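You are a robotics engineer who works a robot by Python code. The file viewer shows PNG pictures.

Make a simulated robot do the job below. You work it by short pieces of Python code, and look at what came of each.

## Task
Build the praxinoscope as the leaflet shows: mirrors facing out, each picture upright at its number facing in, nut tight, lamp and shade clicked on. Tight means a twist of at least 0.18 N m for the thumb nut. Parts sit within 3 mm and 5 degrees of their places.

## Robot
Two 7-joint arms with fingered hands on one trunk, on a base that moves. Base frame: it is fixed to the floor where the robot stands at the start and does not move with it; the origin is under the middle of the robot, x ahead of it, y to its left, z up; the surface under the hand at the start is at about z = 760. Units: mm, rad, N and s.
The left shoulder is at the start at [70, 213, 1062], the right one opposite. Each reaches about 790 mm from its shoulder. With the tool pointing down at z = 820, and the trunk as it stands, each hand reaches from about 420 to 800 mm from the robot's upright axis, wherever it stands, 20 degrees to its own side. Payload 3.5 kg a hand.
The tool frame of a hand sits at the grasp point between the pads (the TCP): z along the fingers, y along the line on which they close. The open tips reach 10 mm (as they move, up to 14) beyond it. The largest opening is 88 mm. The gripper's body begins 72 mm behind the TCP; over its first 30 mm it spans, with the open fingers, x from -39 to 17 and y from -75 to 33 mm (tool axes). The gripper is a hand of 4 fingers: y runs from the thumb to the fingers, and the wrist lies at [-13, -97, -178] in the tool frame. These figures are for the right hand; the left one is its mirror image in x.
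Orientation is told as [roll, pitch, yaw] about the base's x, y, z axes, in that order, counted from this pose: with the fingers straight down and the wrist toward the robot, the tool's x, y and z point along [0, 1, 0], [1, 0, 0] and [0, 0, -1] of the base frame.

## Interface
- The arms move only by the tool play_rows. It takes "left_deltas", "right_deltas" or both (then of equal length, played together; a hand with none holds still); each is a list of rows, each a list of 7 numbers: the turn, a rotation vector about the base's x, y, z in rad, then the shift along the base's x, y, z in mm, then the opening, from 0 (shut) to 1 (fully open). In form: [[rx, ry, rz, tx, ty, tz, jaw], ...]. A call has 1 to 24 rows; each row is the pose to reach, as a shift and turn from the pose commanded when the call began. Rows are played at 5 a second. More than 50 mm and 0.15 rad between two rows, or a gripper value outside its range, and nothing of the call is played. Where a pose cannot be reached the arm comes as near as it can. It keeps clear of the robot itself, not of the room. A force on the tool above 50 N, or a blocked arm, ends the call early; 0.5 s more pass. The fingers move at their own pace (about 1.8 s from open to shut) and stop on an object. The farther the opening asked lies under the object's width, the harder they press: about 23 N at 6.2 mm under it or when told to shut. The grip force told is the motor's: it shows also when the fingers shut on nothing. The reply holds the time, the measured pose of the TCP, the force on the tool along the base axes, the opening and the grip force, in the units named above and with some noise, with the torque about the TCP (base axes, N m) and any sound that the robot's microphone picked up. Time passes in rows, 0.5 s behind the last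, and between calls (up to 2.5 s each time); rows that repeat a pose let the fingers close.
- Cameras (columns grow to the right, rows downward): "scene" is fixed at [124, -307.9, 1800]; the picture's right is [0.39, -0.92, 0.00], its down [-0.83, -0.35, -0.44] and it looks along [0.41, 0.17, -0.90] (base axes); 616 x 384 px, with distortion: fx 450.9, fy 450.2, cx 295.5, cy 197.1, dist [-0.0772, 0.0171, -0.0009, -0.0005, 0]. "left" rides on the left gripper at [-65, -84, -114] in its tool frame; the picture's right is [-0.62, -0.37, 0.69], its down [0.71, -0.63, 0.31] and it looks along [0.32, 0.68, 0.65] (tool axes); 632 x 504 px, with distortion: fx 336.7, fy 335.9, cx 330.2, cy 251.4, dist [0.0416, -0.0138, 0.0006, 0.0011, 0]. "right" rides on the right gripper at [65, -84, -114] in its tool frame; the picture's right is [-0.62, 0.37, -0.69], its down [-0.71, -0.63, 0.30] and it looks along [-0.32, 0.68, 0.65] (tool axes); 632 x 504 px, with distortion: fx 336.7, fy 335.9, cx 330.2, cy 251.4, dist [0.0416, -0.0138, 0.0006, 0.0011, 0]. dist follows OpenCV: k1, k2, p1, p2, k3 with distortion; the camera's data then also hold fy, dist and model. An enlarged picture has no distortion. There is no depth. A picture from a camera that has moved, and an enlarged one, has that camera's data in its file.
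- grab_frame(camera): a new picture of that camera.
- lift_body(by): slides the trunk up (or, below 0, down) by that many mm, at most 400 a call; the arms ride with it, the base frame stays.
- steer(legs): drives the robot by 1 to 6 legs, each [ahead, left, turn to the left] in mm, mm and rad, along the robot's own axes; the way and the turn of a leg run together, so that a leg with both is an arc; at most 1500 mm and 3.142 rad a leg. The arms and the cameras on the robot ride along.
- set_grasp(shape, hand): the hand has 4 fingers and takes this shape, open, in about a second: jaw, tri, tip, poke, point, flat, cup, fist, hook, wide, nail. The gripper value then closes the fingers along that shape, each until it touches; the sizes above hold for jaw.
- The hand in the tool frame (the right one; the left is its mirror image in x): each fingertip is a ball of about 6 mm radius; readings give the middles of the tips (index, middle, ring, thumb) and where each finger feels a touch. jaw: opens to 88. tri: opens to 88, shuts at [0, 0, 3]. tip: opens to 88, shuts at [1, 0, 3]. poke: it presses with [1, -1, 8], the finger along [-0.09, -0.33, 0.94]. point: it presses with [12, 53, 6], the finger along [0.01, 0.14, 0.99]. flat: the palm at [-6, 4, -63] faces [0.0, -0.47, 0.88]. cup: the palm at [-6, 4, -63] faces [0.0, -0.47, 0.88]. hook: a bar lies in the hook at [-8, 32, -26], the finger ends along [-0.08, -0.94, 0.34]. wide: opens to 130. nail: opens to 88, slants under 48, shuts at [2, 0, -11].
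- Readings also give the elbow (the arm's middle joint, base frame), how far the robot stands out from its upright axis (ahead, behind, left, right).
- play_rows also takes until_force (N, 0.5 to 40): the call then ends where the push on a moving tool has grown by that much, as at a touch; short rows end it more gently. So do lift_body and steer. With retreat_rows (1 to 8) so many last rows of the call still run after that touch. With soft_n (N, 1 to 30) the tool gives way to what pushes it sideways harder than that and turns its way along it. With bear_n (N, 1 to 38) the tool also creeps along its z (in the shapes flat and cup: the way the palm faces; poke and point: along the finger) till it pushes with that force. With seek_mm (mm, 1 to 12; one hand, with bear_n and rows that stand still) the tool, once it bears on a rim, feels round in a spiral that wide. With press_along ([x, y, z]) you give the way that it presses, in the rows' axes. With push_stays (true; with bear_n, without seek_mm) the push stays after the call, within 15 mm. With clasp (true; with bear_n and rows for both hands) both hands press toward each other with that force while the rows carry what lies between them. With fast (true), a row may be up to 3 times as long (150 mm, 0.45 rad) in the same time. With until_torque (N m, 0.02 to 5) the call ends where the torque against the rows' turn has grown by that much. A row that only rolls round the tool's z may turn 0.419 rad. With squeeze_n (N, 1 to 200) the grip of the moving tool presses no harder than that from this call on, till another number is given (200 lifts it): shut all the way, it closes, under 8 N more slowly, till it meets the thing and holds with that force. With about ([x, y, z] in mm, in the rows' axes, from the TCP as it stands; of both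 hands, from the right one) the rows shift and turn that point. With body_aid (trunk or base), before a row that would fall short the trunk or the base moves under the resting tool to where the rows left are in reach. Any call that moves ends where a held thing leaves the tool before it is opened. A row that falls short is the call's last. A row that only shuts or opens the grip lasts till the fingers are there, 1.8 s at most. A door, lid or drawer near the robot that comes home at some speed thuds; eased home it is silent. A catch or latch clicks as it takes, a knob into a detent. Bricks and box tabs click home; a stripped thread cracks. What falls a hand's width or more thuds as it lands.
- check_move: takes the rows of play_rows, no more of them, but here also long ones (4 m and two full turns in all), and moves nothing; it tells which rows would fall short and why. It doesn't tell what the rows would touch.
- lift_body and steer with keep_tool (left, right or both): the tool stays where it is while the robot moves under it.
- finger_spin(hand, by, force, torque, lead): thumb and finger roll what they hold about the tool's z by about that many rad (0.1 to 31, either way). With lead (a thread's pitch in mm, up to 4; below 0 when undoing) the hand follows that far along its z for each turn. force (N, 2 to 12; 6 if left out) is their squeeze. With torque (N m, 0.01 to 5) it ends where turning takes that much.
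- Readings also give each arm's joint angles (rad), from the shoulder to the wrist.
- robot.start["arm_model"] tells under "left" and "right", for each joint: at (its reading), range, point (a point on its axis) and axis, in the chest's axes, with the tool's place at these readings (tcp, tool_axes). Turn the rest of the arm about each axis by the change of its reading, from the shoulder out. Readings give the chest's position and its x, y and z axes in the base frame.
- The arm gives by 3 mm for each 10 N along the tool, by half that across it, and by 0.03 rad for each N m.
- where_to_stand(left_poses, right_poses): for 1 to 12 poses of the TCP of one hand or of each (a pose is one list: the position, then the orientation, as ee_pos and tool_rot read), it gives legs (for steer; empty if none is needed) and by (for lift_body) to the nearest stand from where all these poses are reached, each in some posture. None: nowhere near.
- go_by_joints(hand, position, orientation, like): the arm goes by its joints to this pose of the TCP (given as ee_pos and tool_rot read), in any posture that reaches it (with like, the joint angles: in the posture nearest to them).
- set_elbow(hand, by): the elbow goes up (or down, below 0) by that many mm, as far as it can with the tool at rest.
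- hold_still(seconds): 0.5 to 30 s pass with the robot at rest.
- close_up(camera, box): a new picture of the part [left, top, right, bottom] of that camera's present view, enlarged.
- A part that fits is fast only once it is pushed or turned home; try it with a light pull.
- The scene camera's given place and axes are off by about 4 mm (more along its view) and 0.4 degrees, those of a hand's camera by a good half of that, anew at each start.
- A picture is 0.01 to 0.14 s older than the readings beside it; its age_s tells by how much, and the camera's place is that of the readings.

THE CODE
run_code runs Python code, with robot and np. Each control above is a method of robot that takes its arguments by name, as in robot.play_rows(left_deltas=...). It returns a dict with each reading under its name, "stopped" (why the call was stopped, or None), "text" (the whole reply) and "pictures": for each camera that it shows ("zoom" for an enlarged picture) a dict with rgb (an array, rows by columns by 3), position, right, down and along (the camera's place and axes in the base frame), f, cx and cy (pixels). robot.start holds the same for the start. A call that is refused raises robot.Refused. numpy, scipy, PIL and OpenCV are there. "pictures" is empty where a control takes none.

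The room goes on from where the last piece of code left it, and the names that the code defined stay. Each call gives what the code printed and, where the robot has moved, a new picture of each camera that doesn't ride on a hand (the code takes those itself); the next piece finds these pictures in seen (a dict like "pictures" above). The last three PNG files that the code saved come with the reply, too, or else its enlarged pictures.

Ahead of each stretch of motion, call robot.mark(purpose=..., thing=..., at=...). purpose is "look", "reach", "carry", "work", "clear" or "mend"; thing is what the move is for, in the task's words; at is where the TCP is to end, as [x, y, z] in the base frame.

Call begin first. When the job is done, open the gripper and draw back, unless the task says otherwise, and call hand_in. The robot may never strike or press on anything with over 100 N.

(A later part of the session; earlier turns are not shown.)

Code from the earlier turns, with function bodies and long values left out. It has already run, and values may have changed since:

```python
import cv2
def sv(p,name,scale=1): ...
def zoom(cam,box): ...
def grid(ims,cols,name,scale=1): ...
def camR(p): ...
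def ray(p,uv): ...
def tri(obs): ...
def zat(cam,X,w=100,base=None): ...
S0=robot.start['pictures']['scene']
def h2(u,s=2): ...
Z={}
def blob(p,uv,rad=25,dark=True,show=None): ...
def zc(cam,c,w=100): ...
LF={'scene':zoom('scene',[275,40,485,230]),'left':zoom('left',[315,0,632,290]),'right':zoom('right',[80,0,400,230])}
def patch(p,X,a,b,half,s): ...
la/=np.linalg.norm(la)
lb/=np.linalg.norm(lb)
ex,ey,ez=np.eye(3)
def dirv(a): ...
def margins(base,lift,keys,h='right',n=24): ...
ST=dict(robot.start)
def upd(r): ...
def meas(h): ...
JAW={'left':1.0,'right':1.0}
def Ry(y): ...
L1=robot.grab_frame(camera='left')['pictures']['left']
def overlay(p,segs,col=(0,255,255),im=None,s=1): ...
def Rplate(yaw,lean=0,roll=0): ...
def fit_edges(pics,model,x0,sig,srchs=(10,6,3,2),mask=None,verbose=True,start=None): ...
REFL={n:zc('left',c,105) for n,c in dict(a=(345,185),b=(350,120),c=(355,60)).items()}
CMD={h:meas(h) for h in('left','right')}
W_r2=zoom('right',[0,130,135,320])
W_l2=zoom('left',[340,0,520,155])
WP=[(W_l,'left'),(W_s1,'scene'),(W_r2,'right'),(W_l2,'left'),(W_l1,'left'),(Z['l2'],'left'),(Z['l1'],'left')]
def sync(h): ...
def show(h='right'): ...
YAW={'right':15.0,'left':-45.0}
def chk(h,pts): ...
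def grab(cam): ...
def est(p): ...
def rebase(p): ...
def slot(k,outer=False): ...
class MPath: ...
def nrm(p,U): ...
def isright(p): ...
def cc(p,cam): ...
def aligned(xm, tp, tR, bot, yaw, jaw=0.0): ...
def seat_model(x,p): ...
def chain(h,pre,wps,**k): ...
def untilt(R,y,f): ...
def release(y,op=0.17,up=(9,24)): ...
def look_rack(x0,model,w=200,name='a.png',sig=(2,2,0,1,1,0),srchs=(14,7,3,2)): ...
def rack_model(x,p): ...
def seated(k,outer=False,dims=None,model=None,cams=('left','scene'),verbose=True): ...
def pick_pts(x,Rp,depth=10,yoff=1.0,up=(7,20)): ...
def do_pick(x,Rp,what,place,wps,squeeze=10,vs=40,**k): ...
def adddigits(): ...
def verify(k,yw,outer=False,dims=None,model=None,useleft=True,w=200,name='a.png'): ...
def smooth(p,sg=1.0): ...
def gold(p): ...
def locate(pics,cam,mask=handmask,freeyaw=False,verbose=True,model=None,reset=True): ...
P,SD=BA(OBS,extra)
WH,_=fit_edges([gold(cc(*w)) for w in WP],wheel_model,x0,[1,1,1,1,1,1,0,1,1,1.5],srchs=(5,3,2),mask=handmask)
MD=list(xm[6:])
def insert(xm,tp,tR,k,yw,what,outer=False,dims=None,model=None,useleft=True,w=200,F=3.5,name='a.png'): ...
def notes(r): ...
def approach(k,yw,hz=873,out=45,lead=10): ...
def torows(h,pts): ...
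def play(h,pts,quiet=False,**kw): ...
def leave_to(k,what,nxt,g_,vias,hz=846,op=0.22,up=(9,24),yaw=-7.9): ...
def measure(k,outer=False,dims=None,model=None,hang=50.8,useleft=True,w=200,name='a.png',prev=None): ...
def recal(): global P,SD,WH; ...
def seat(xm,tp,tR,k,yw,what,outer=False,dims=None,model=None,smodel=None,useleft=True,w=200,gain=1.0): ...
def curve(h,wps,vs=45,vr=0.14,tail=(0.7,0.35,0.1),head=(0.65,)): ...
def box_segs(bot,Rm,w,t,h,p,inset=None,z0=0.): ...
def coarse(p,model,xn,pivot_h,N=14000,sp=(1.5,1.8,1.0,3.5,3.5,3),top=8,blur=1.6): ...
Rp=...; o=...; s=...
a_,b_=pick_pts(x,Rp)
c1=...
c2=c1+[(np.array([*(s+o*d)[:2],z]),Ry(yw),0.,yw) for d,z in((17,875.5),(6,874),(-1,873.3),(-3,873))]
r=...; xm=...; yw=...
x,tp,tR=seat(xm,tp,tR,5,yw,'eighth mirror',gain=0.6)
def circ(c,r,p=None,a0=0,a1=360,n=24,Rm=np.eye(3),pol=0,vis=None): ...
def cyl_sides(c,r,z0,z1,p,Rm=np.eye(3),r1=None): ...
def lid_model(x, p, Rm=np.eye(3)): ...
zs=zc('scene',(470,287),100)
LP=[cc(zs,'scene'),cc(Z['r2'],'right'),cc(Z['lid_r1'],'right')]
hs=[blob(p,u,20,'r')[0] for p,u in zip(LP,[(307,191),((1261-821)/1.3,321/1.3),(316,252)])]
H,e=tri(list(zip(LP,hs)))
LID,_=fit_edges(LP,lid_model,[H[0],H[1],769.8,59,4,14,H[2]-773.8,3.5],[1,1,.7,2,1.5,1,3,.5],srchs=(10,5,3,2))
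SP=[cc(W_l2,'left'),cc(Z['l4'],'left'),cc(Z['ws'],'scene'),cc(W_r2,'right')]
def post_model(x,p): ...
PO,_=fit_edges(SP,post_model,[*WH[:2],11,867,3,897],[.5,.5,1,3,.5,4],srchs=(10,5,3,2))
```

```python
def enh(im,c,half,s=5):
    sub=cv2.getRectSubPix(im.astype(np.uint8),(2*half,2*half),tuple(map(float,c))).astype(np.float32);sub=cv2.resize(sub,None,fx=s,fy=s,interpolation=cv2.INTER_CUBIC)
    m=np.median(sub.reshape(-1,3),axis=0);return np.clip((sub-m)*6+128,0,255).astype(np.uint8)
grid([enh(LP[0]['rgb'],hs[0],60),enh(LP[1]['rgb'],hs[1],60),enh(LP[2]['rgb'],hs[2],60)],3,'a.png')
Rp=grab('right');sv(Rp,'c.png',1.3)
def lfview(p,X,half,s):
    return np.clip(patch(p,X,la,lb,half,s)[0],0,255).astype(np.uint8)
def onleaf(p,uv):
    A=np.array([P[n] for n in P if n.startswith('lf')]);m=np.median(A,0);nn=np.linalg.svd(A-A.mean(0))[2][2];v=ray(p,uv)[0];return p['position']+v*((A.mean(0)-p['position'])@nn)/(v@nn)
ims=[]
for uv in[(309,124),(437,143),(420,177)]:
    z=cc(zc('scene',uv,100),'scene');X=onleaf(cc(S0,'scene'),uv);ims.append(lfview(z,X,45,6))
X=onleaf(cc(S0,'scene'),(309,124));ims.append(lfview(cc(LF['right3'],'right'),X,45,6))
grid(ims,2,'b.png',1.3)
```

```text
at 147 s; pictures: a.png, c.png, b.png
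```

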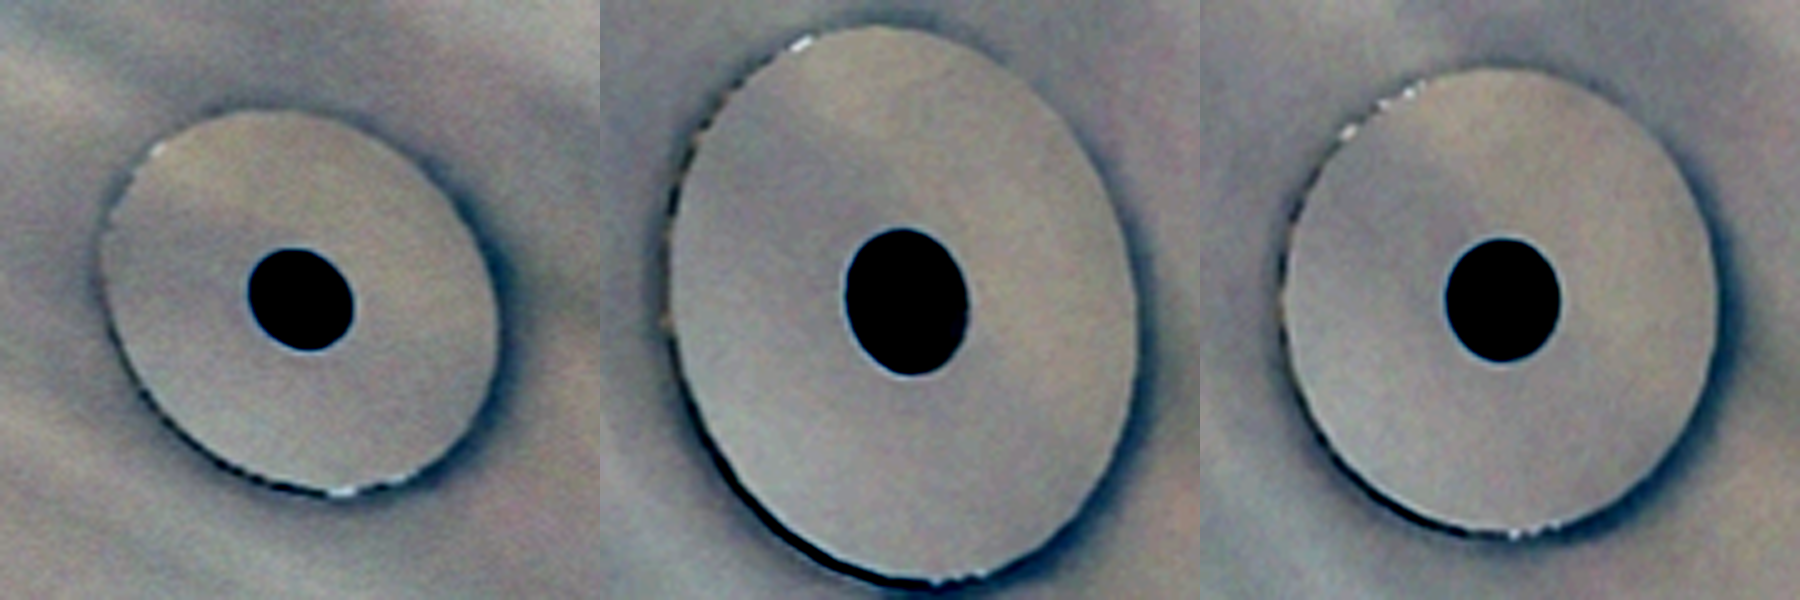

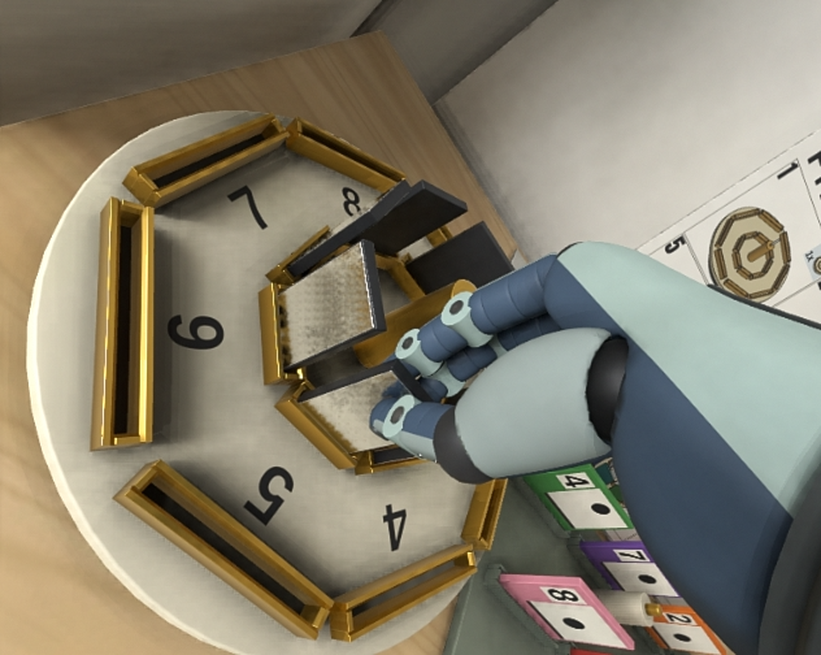

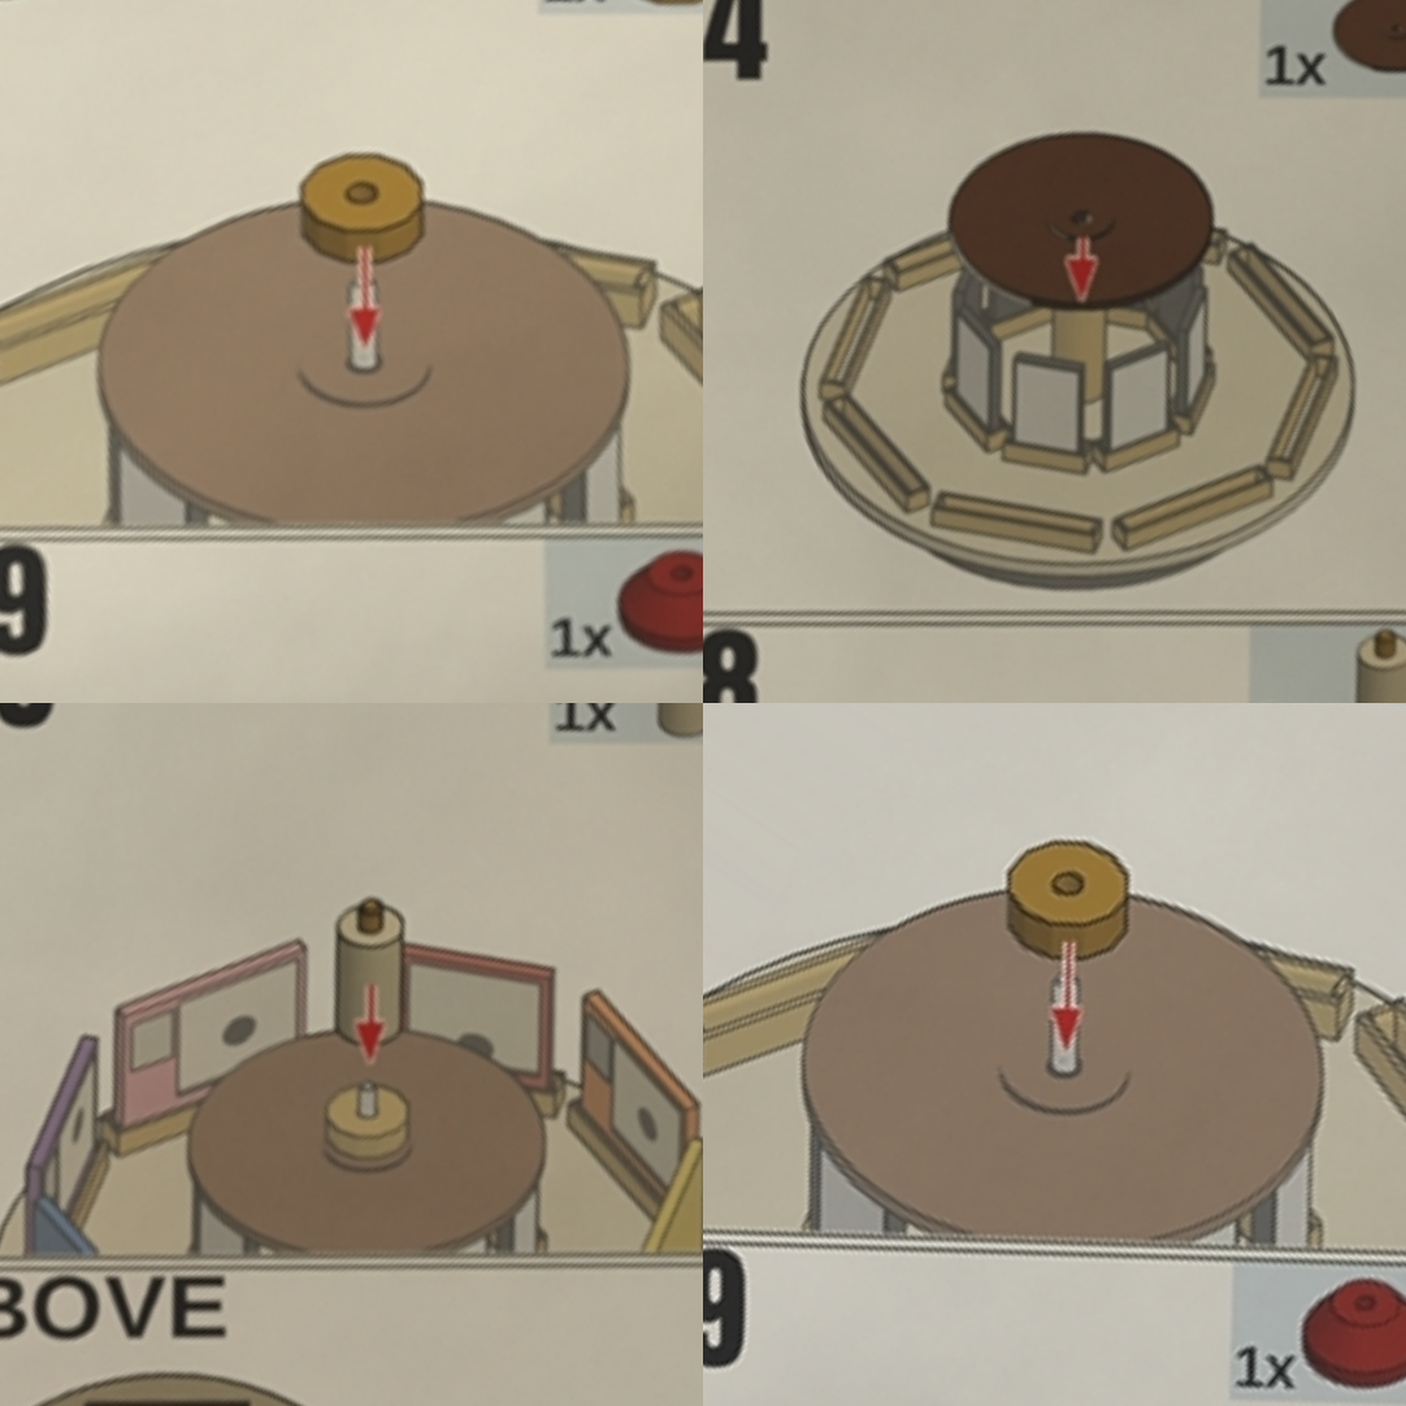

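```python
C=WH[:2].copy();PH=lambda k:WH[3]-45*(k-1)
pp={4:(622,-119),7:(610,-208),2:(597,-299),5:(584,-390),8:(545,-107),1:(532,-199),6:(520,-288),3:(507,-379)}
keys3=[('lid',[528,-576,770],-45),('lid2',[528,-576,770],-20),('lidh',[528,-576,830],-45),('c',[*C,870],10),('ch',[*C,1000],10),('c45',[*C,885],45),('nut',[556,-318,778],-8),('sh',[527,-466,775],-20)]+[(f'p{k}',[*(C+106*dirv(PH(k))),850],PH(k)) for k in range(1,9)]+[(f'p{k}h',[*(C+106*dirv(PH(k))),920],PH(k)) for k in (1,2,3,4,5,6)]+[(f'k{k}',[*pp[k],815],-8) for k in(5,8)]+[('k8h',[*pp[8],880],-8)]
print(' '*22,' '.join(f'{k[0]:>4}'[:5] for k in keys3))
for base,lift in[((140,110,5),120),((150,120,10),120),((150,130,15),120),((160,140,10),100),((130,100,15),140),((160,110,15),150),((150,100,25),140),((160,150,20),90),((130,120,10),80)]:
    print(f'{str(base):16} {lift:4} ',' '.join(f'{x:4.2f}' for x in margins(base,lift,keys3,n=30)))
grid([REFL['c']['rgb'],cv2.resize(L1['rgb'][0:84,310:415],None,fx=6,fy=6,interpolation=cv2.INTER_CUBIC)],2,'a.png')
```

```text
lid lid2 lidh    c   ch  c45  nut   sh   p1   p2   p3   p4   p5   p6   p7   p8  p1h  p2h  p3h  p4h  p5h  p6h   k5   k8  k8h
(140, 110, 5)     120  0.80 0.59 0.93 0.47 0.36 0.49 0.66 0.91 0.50 0.29 0.22 0.29 0.31 0.56 0.71 0.74 0.50 0.29 0.21 0.34 0.37 0.69 0.85 0.23 0.08
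(150, 120, 10)    120  0.77 0.53 0.87 0.35 0.22 0.35 0.64 0.82 0.56 0.37 0.31 0.41 0.33 0.75 0.82 0.81 0.55 0.37 0.35 0.41 0.44 0.70 0.79 0.15 0.00
(150, 130, 15)    120  0.68 0.39 0.77 0.25 0.11 0.27 0.67 0.80 0.60 0.38 0.41 0.41 0.46 0.69 0.72 0.70 0.56 0.43 0.35 0.38 0.50 0.60 0.72 0.11 0.00
(160, 140, 10)    100  0.73 0.46 0.80 0.24 0.14 0.27 0.62 0.76 0.61 0.38 0.35 0.40 0.39 0.70 0.72 0.70 0.58 0.37 0.17 0.26 0.49 0.62 0.72 0.08 0.00
(130, 100, 15)    140  0.75 0.52 0.90 0.41 0.26 0.42 0.66 0.85 0.60 0.40 0.37 0.43 0.45 0.81 0.88 0.85 0.58 0.39 0.37 0.40 0.46 0.75 0.81 0.20 0.04
(160, 110, 15)    150  0.73 0.47 0.87 0.32 0.13 0.31 0.66 0.86 0.58 0.37 0.38 0.32 0.40 0.74 0.78 0.76 0.57 0.40 0.40 0.31 0.51 0.64 0.77 0.15 0.00
(150, 100, 25)    140  0.72 0.45 0.80 0.21 0.02 0.21 0.64 0.76 0.60 0.47 0.47 0.32 0.45 0.64 0.66 0.64 0.48 0.44 0.42 0.29 0.45 0.53 0.68 0.09 0.00
(160, 150, 20)     90  0.61 0.23 0.72 0.05 0.00 0.10 0.61 0.74 0.47 0.42 0.40 0.35 0.42 0.50 0.53 0.51 0.39 0.35 0.33 0.34 0.35 0.42 0.57 0.00 0.00
(130, 120, 10)     80  0.82 0.62 0.77 0.35 0.30 0.38 0.59 0.74 0.57 0.37 0.30 0.44 0.40 0.72 0.84 0.79 0.56 0.39 0.30 0.41 0.39 0.76 0.76 0.11 0.00
at 147 s; pictures: a.png
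```

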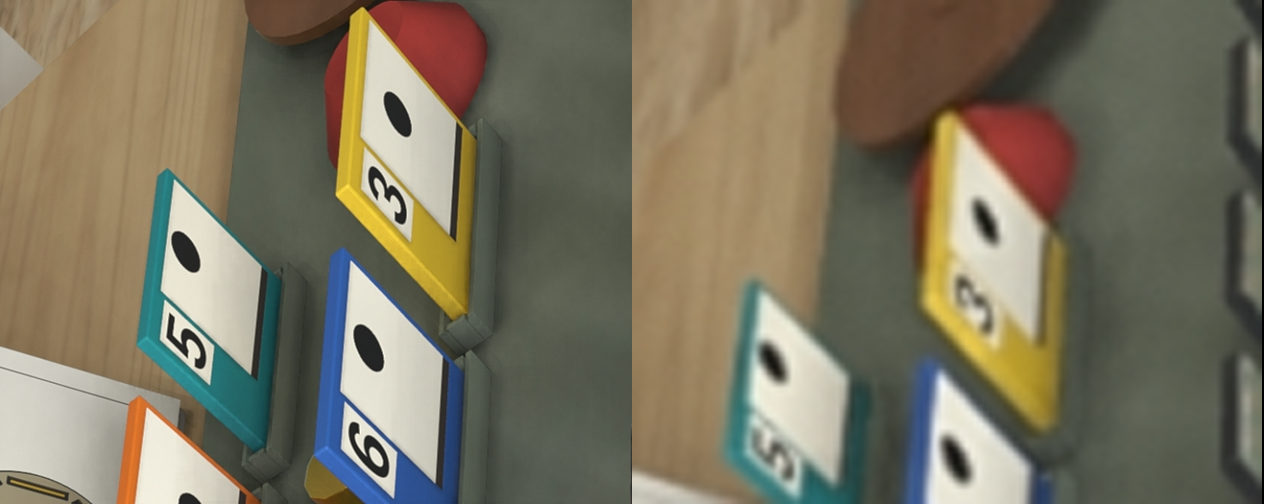

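```python
def lid2(x,p):
    c=x[:3];S=circ(c+ez*x[4],x[3],p,n=48,vis='far')+circ(c,x[3],p,n=48,vis='near')
    return S+(circ(c+ez*(x[4]+x[6]),x[5],p,n=16)+circ(c+ez*(x[4]+x[6]),x[7],p,n=8,pol=1) if p['cam']!='left' else [None]*24)
LP4=LP+[cc(REFL['c'],'left')]
def redish(p): 
    f=p['rgb'].astype(np.float32);c=np.clip((f[...,0]-f[...,1])/(f[...,0]+f[...,1]+10)*700+60,0,255);return dict(p,rgb=np.repeat(c[...,None],3,2).astype(np.uint8))
LR=[redish(p) for p in LP4]
for z0 in(770,775,780):
    x,_=fit_edges(LR,lambda x,p:lid2(x,p)[:96],[527-(z0-775)*.55,-575+(z0-775)*.35,z0,60,4,15,1,3.8],[2,2,4,1,2,0,0,0],srchs=(12,6,3,2))
LID=x;grid([overlay(p,lid2(LID,p)) for p in LP4[1:]],3,'a.png')
print(' '*22,' '.join(f'{k[0]:>4}'[:5] for k in keys3))
for base,lift in[((110,110,12),175),((110,120,15),175),((120,110,15),175),((100,110,18),175),((110,130,15),140),((105,90,15),175)]:
    print(f'{str(base):16} {lift:4} ',' '.join(f'{x:4.2f}' for x in margins(base,lift,keys3,n=30)))
```

```text
fit [ 524.23 -573.69  781.72   60.09    4.29   15.      1.      3.8 ] sd [0.1  0.08 0.2  0.07 0.3 ] n 288 med 0.12
fit [ 524.22 -573.68  781.75   60.09    4.28   15.      1.      3.8 ] sd [0.11 0.09 0.22 0.08 0.3 ] n 283 med 0.12
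fit [ 523.99 -573.54  782.27   60.09    4.12   15.      1.      3.8 ] sd [0.16 0.12 0.36 0.07 0.31] n 297 med 0.09
                        lid lid2 lidh    c   ch  c45  nut   sh   p1   p2   p3   p4   p5   p6   p7   p8  p1h  p2h  p3h  p4h  p5h  p6h   k5   k8  k8h
(110, 110, 12)    175  0.44 0.00 0.72 0.57 0.37 0.58 0.86 0.98 0.62 0.35 0.31 0.40 0.35 0.65 0.82 0.87 0.52 0.39 0.31 0.44 0.34 0.78 1.00 0.38 0.22
(110, 120, 15)    175  0.32 0.00 0.64 0.52 0.31 0.53 0.87 0.92 0.67 0.42 0.39 0.49 0.42 0.78 0.93 0.94 0.59 0.37 0.30 0.49 0.46 0.83 0.93 0.36 0.19
(120, 110, 15)    175  0.48 0.00 0.75 0.50 0.29 0.49 0.83 0.98 0.65 0.42 0.34 0.49 0.27 0.75 0.93 0.93 0.60 0.42 0.36 0.43 0.31 0.80 0.91 0.33 0.16
(100, 110, 18)    175  0.36 0.00 0.67 0.52 0.32 0.52 0.86 0.93 0.69 0.45 0.34 0.38 0.39 0.77 0.97 0.93 0.62 0.39 0.42 0.42 0.49 0.84 0.90 0.36 0.20
(110, 130, 15)    140  0.44 0.00 0.69 0.43 0.27 0.46 0.81 0.94 0.64 0.45 0.39 0.39 0.34 0.75 0.91 0.90 0.60 0.45 0.41 0.48 0.33 0.76 0.84 0.27 0.12
(105, 90, 15)     175  0.58 0.29 0.83 0.57 0.39 0.59 0.82 1.04 0.62 0.38 0.29 0.39 0.40 0.72 0.84 0.85 0.58 0.31 0.32 0.43 0.44 0.79 0.97 0.37 0.21
at 147 s; pictures: a.png
```

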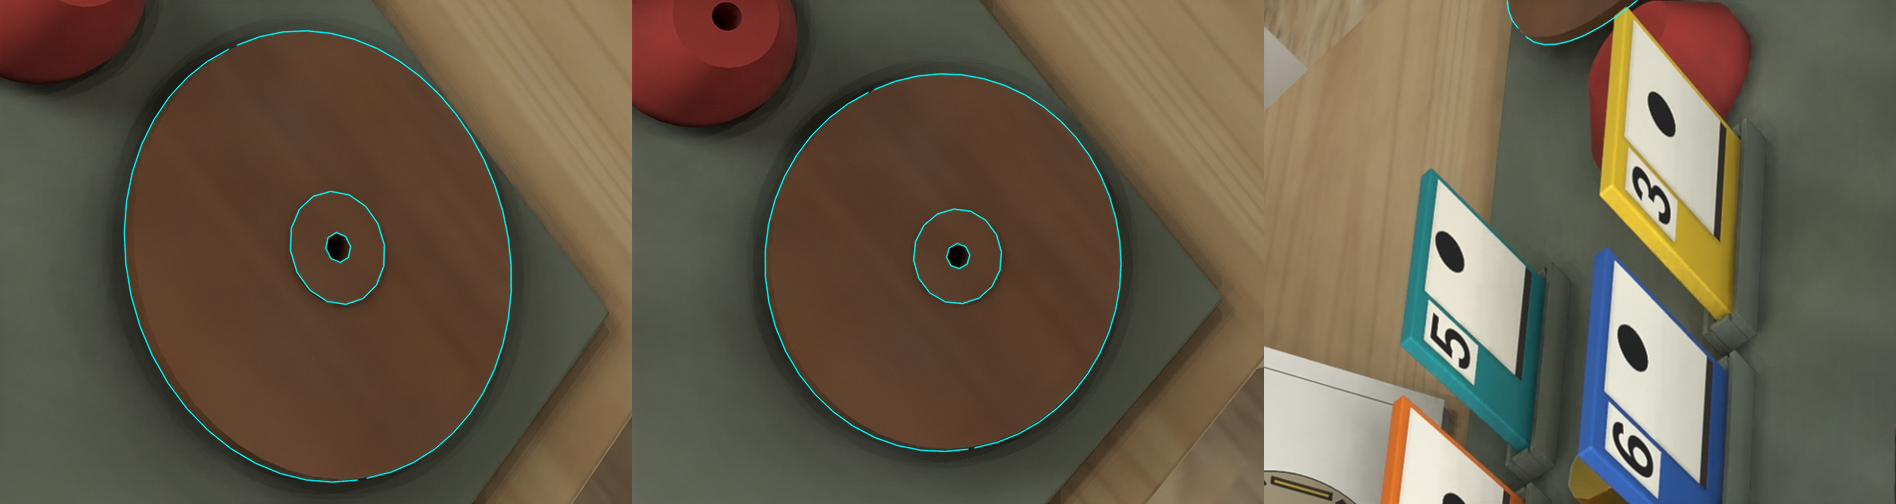

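```python
YAW['right']=-7
pts=release(-7,up=(9,26));p0=CMD['right'][0];pts+=[(p0+[-2,-6,40],Ry(-7),0.2,-7),(p0+[-3,-12,45],Ry(-7),0.2,-7)]
t=chk('right',pts);print(t)
if 'every row' in t:
    robot.mark(purpose='clear',thing='mirror in slot 5',at=list(map(float,pts[-1][0])))
    r=play('right',pts)
    robot.mark(purpose='reach',thing='lid',at=[524.,-574.,778.])
    r=upd(robot.steer(legs=[[-30,-124,0]]));notes(r);show();show('left');print(ST['robot x, y, heading'],ST['chest position'])
    r=upd(robot.set_grasp(shape='wide',hand='right'));print(ST['right_fingertips'],ST['right_grip_width']);show()
    JAW['right']=1.0;sync('right');sync('left')
    L3=grab('left');Rp=grab('right');grid([L3['rgb'],Rp['rgb']],2,'a.png',1.3)
```

```text
every row is in reach
right t 149.4 pos [540.0, 92.9, 902.7] rot [-0.17 -0.11 -6.93] F [-0.2, -0.1, 0.4] T [-0.06, -0.01, 0.02] w 16.3 gf 0.2 q [2.089, 0.028, 0.155, 2.384, 0.585, 0.831, 0.719]
right t 151.3 pos [543.0, -34.8, 901.8] rot [-0.17 -0.11 -6.93] F [-0.4, -0.1, -0.4] T [0.02, 0.0, 0.0] w 16.3 gf 0.0 q [2.087, 0.028, 0.155, 2.382, 0.586, 0.831, 0.723]
left t 151.3 pos [453.7, 352.2, 1011.1] rot [  0.    -0.17 -45.03] F [-0.8, 0.2, 0.0] T [0.02, 0.0, -0.01] w 87.5 gf 0.0 q [2.499, 0.696, 0.244, 2.297, 0.068, -0.031, -1.356]
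[111.6, 98.9, 0.263] [111.1, 101.3, 1239.7]
[[4.7, 68.0, -10.3], [-9.2, 67.8, -9.2], [-23.2, 65.8, -10.9], [0.2, -68.9, -9.6]] 124.5
right t 152.2 pos [543.0, -34.6, 901.9] rot [-0.17 -0.11 -6.93] F [0.6, 0.8, 0.4] T [0.02, 0.02, 0.01] w 124.5 gf 0.0 q [2.087, 0.026, 0.155, 2.384, 0.586, 0.831, 0.723]
at 152 s; pictures: scene, a.png
```

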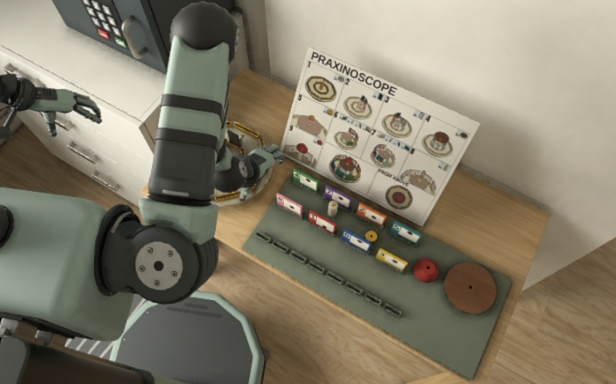

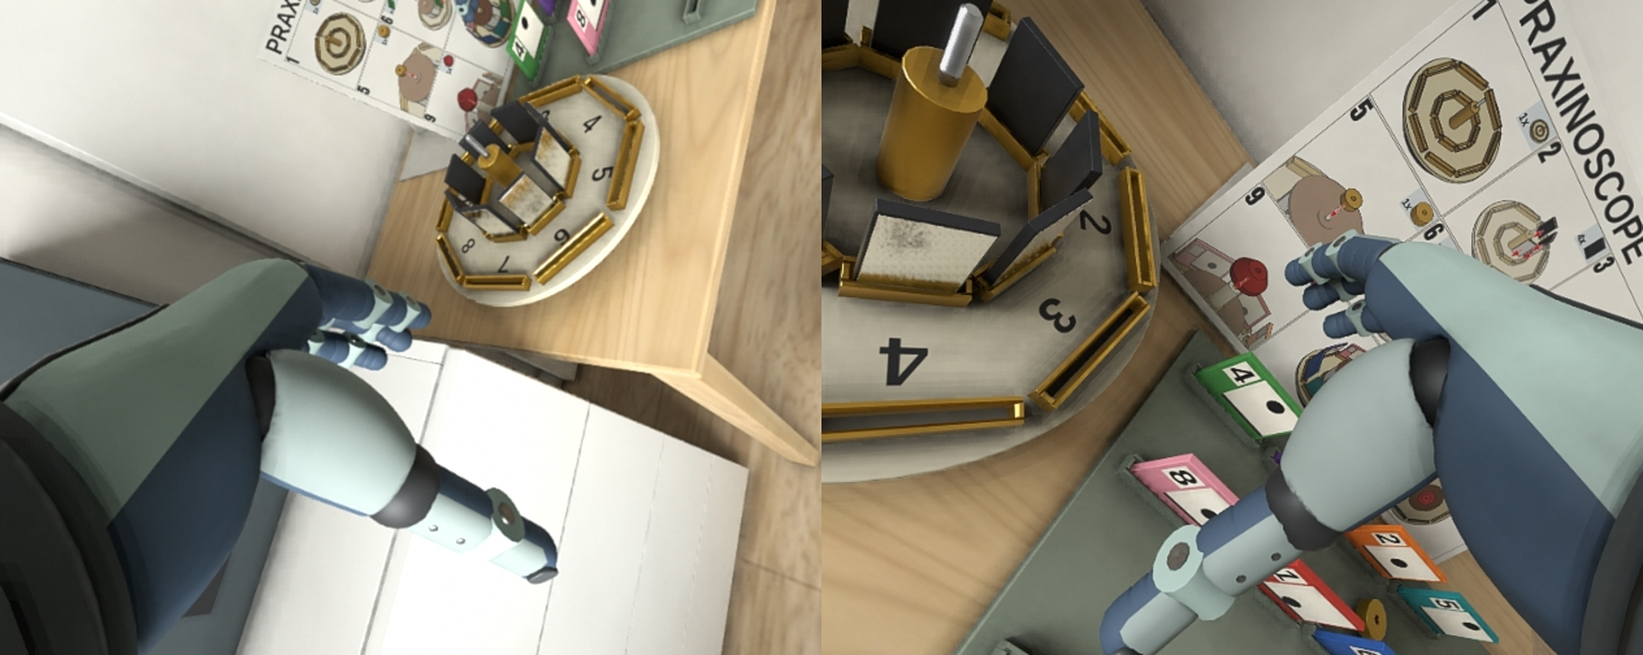

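```python
zl=zoom('left',[325,45,515,245]);zl2=zat('left',[*WH[:2],835],105);zr=zoom('right',[0,0,270,345])
print(locate([zl,zl2],'left',freeyaw=True,verbose=False),locate([zr],'right',mask=None,verbose=False))
WP.append((zl,'left'))
pics=[cc(zl2,'left'),dict(cc(zr,'right'),cam='r')]
ims=[overlay(p,[],s=1.5) for p in pics]
for k in range(1,9):
    s,ph=slot(k);x0=[*(s+[0,0,.4]),ph+180,0,0,*MD]
    for p,im in zip(pics,ims): overlay(p,box_segs(s+[0,0,.4],Rplate(ph+180),*MD[:3],p,MD[3],z0=40),im=im,s=1.5)
grid(ims,2,'a.png')
CMD['right']=(meas('right')[0],Ry(-7));YAW['right']=-7
pts=curve('right',[([520,-230,890],-18,1),([515,-470,865],-38,1),([524,-574,815],-45,1)],vs=48)
print(len(pts),chk('right',pts+[([524,-574,770],Ry(-45),1),([524,-574,850],Ry(-45),1),([530,-350,900],Ry(-20),1),([570,-50,925],Ry(5),1),([594,97,925],Ry(15),1),([594,97,860],Ry(15),1)]))
```

```text
[-0.92  0.65 -0.43 -0.03  0.03 -0.02 -0.09] [-1.22 -0.07 -0.17  0.01 -0.01  0.03  0.  ]
14 every row is in reach
at 152 s; pictures: scene, a.png
```

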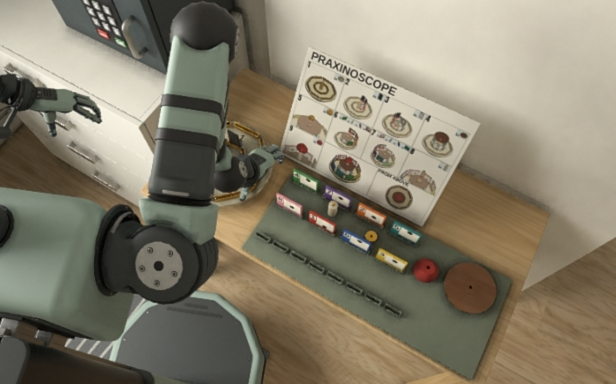

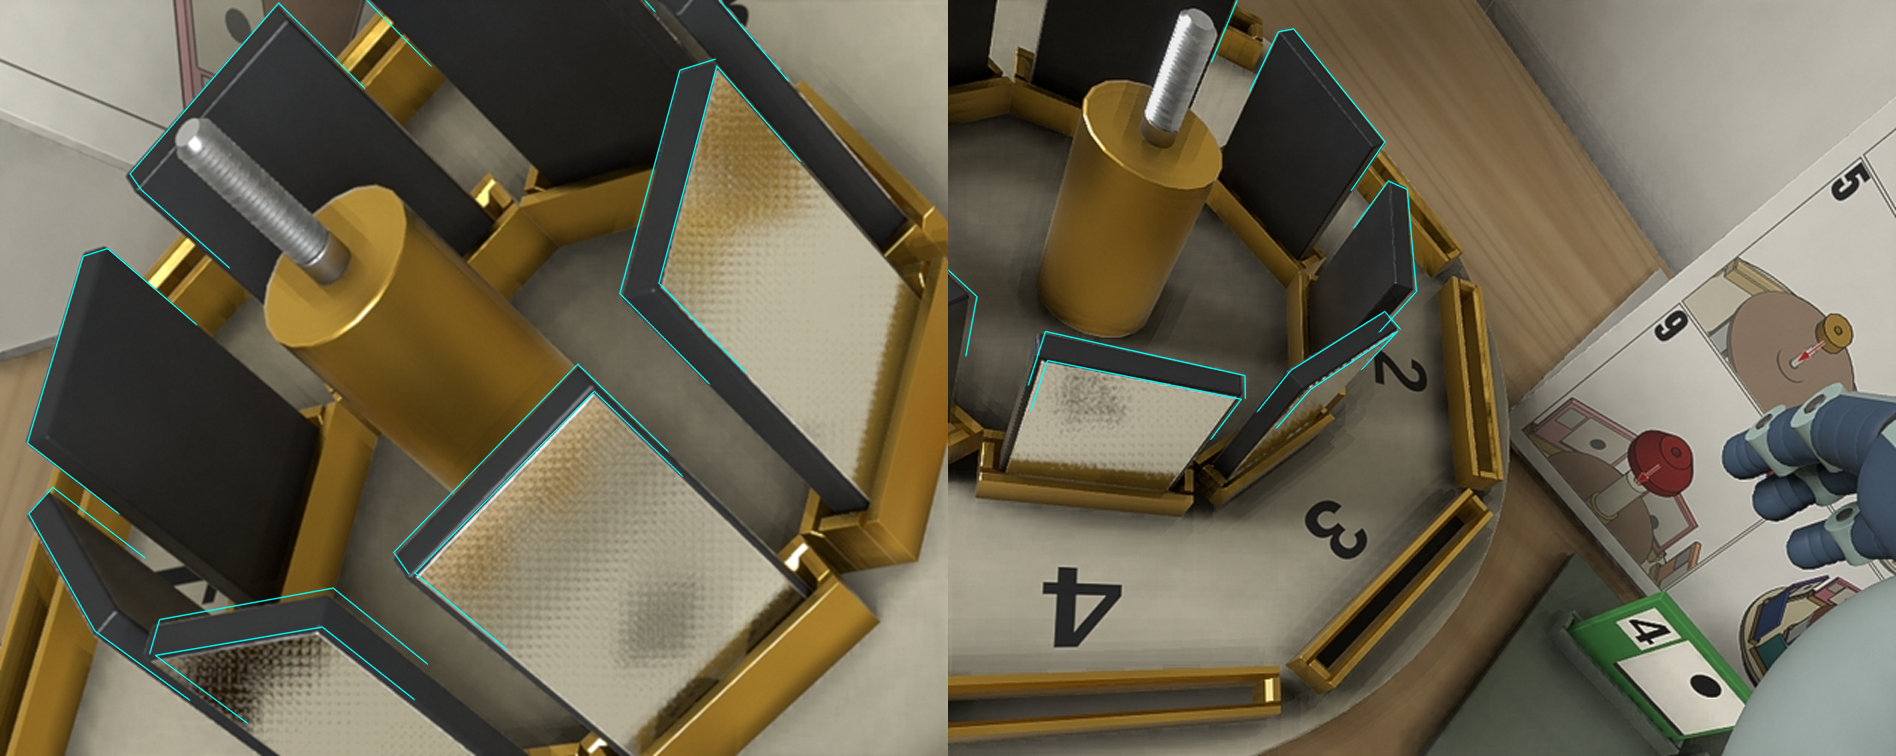

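```python
pts=curve('right',[([520,-230,890],-18,1),([515,-470,862],-38,1),([524,-574,802],-45,1)],vs=48)
r=play('right',pts);print(ST['right_fingertips'])
Rp=grab('right');zr=zat('right',[524,-574,784],330,Rp);zh=zat('right',[524,-574,787],105,Rp);zs=zc('scene',(470,287),110)
a=cc(zr,'right');print(est(Rp)[0])
grid([overlay(a,lid2(LID,a),s=1.4),cv2.resize(zs['rgb'],None,fx=1.4,fy=1.4)],2,'a.png');sv(zh,'b.png')
```

```text
right t 155.7 pos [524.2, -576.1, 799.7] rot [ -0.34   0.23 -44.98] F [0.1, -0.4, -0.5] T [-0.01, 0.03, -0.01] w 129.1 gf 0.0 q [2.297, 1.679, -0.15, 1.011, 0.129, 0.031, -0.829]
[[5.6, 70.1, -11.8], [-9.3, 70.7, -10.4], [-22.7, 71.3, -14.0], [-0.2, -71.5, -13.5]]
[ 523.44 -574.64  800.3 ]
at 156 s; pictures: scene, a.png, b.png
```

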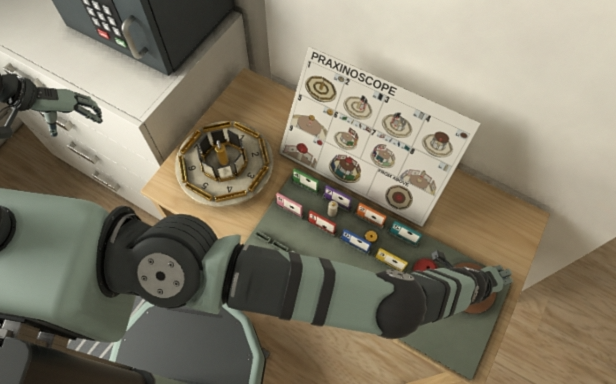

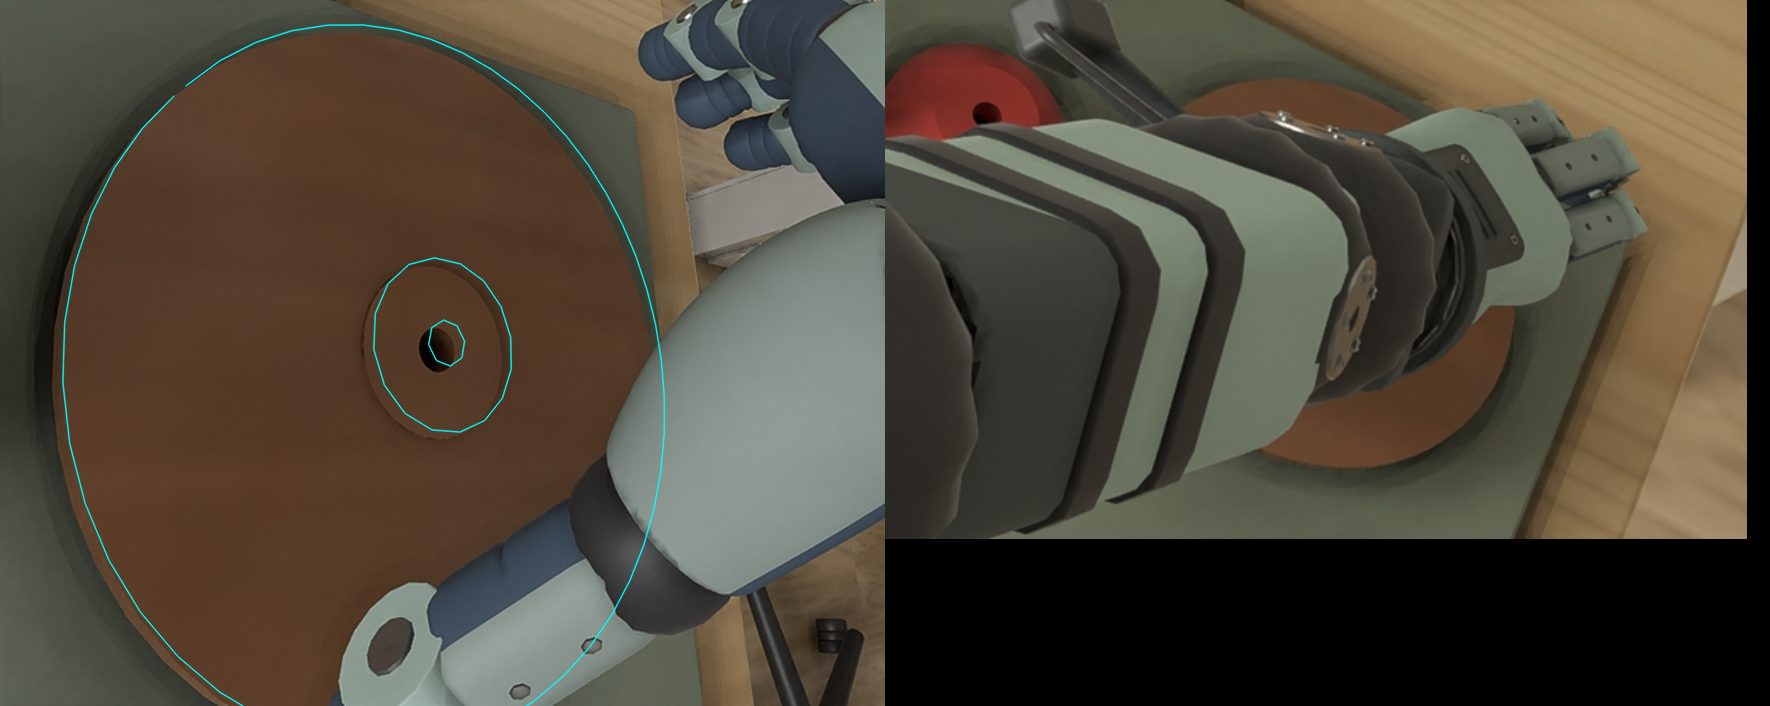

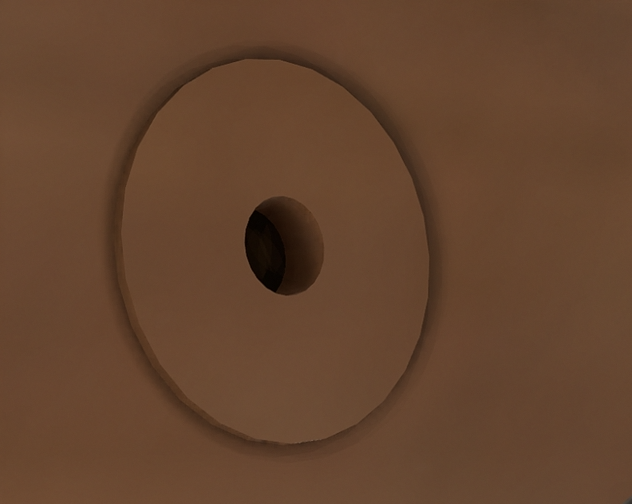

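```python
WIDE=MPath(nrm(zr,h2([(320,760),(335,640),(380,575),(440,580),(560,490),(600,440),(640,330),(760,230),(900,180),(1400,180),(1400,1200),(320,1200)],1.4)))
def widemask(p,X,U):
    if not isright(p): return np.zeros(len(U),bool)
    c=(X-p['position'])@camR(p).T;return WIDE.contains_points(c[:,:2]/c[:,2:])
def lid3(x,p):
    Rm=Rplate(0,x[3],x[4]);z=Rm[:,2];c=x[:3]
    if p.get('part')=='hole': return circ(c+z*(x[6]+1),x[7],p,n=16,Rm=Rm,pol=1)+circ(c+z*(x[6]+1),15,p,n=24,Rm=Rm,vis='far',pol=-1)
    return circ(c+z*x[6],x[5],p,n=48,Rm=Rm,vis='far')+circ(c,x[5],p,n=48,Rm=Rm,vis='near')
a=cc(zr,'right');hh=dict(cc(zh,'right'),part='hole')
xl,_=fit_edges([redish(a),hh],lid3,[*(LID[:3]+[-1,-1,-1]),0,0,60,4,3.9],[2,2,2,0,0,0,0,.3],srchs=(25,12,6,3),mask=widemask)
grid([overlay(p,lid3(xl,p)) for p in(a,hh)],2,'a.png')
rebase(Rp);y=-45;tx=Ry(y)[:,0];g_=xl[:3]+tx*4.4;zt=xl[2]+2-6.8
print(g_,zt)
pts=[(np.array([*g_[:2],z]),Ry(y),1.,y) for z in(zt+17,zt+10,zt+4,zt+1,zt)]
r=play('right',pts,until_force=4)
Rp=grab('right');zr=zat('right',[524,-574,784],380,Rp);sv(zr,'b.png',1.5);print(est(Rp)[0])
```

```text
fit [ 523.06 -572.44  780.8     0.      0.     60.      4.      3.85] sd [0.02 0.05 0.07 0.03] n 219 med 0.25
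[ 526.17 -569.33  780.8 ] 776.0042935113261
right t 157.5 pos [526.1, -569.4, 775.3] rot [  0.11   0.06 -45.03] F [0.2, -0.2, 0.1] T [0.01, 0.01, 0.0] w 129.1 gf 0.1 q [2.599, 1.813, -0.251, 0.916, 0.208, 0.049, -1.033]
[ 527.71 -571.17  774.96]
at 157 s; pictures: scene, a.png, b.png
```

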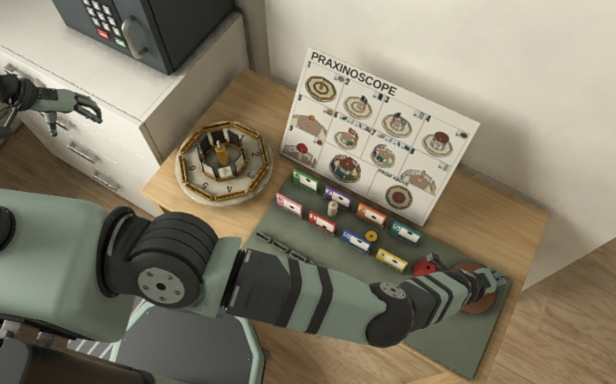

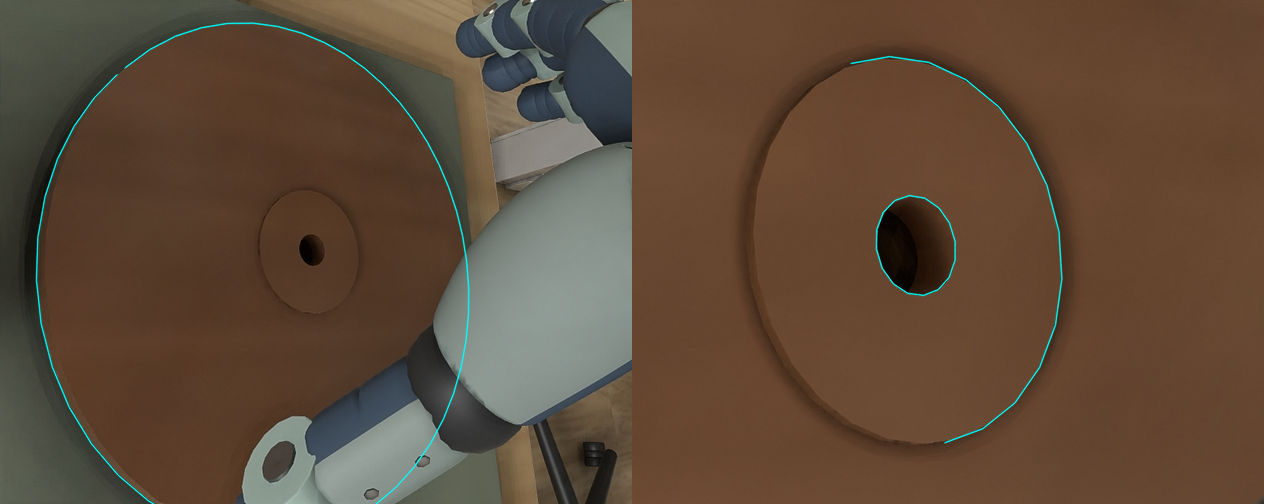

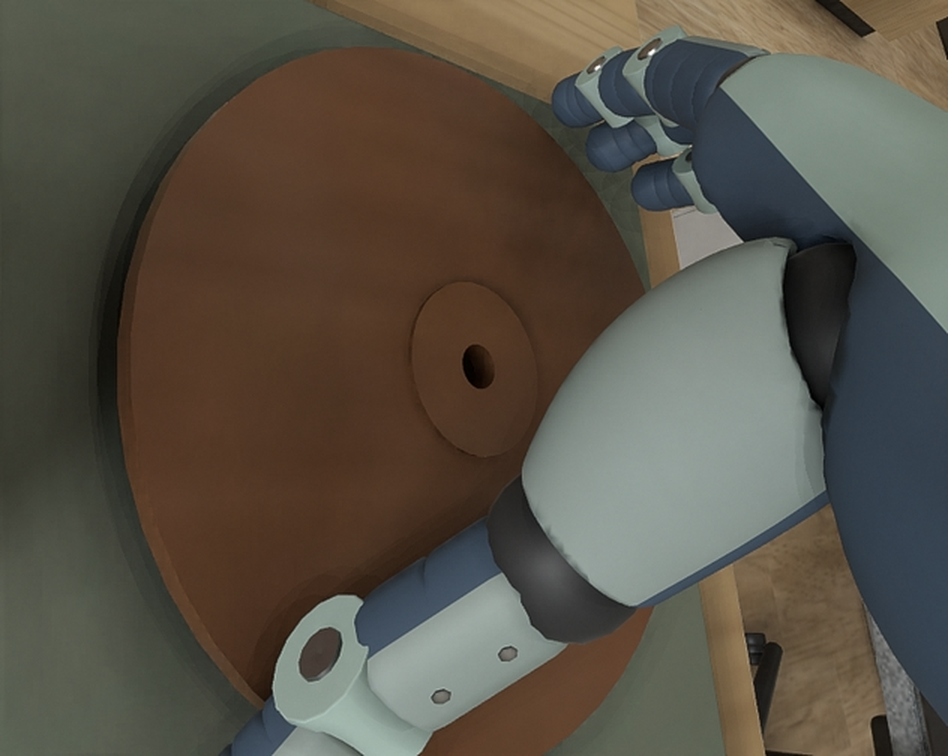

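```python
p0,Rs=CMD['right']
r=play('right',[(p0,Rs,0.8,y)],squeeze_n=10);print(ST['right_fingertips'])
Rp=grab('right');zr=zat('right',[524,-574,784],380,Rp);zh=zat('right',[524,-574,787],105,Rp);sv(zr,'b.png',1.5)
def fit_lid(Rp,x0,name='a.png',sig=(2,2,2,2,2),extra_pics=(),srchs=(25,12,6,3)):
    zr=zat('right',x0[:3]+ez*2,380,Rp);zh=zat('right',x0[:3]+ez*5,105,Rp)
    a=cc(zr,'right');hh=dict(cc(zh,'right'),part='hole')
    x,_=fit_edges([redish(a),hh]+[redish(p) for p in extra_pics],lid3,x0,list(sig)+[0,0,0],srchs=srchs,mask=widemask)
    tp,tR=est(Rp);print('in hand',tR.T@(x[:3]-tp),'tilt',x[3:5])
    grid([overlay(p,lid3(x,p)) for p in(a,hh,*extra_pics)],3 if extra_pics else 2,name);return x,tp,tR
xl2,tp,tR=fit_lid(Rp,xl)
```

```text
>>  ['right_touch: [[3.5, 57.4, -6.9], [-7.9, 55.8, -2.3], [-22.1, 54.3, -6.3], [-0.6, -60.3, -6.4]]']
right t 158.8 pos [527.1, -569.4, 778.6] rot [  0.11   0.06 -45.03] F [-0.7, 1.6, 3.3] T [0.07, 0.05, 0.0] w 112.7 gf 7.2 q [2.594, 1.808, -0.25, 0.918, 0.208, 0.047, -1.03]
[[5.1, 60.1, -4.5], [-8.7, 60.8, -3.1], [-22.9, 58.3, -4.2], [0.4, -64.1, -6.2]]
fit [ 521.24 -572.23  781.35   -0.24   -0.12   60.      4.      3.85] sd [0.02 0.1  0.1  0.14 0.14] n 204 med 0.17
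in hand [-5.07 -2.8  -3.72] tilt [-0.24 -0.12]
at 159 s; pictures: scene, b.png, a.png
```

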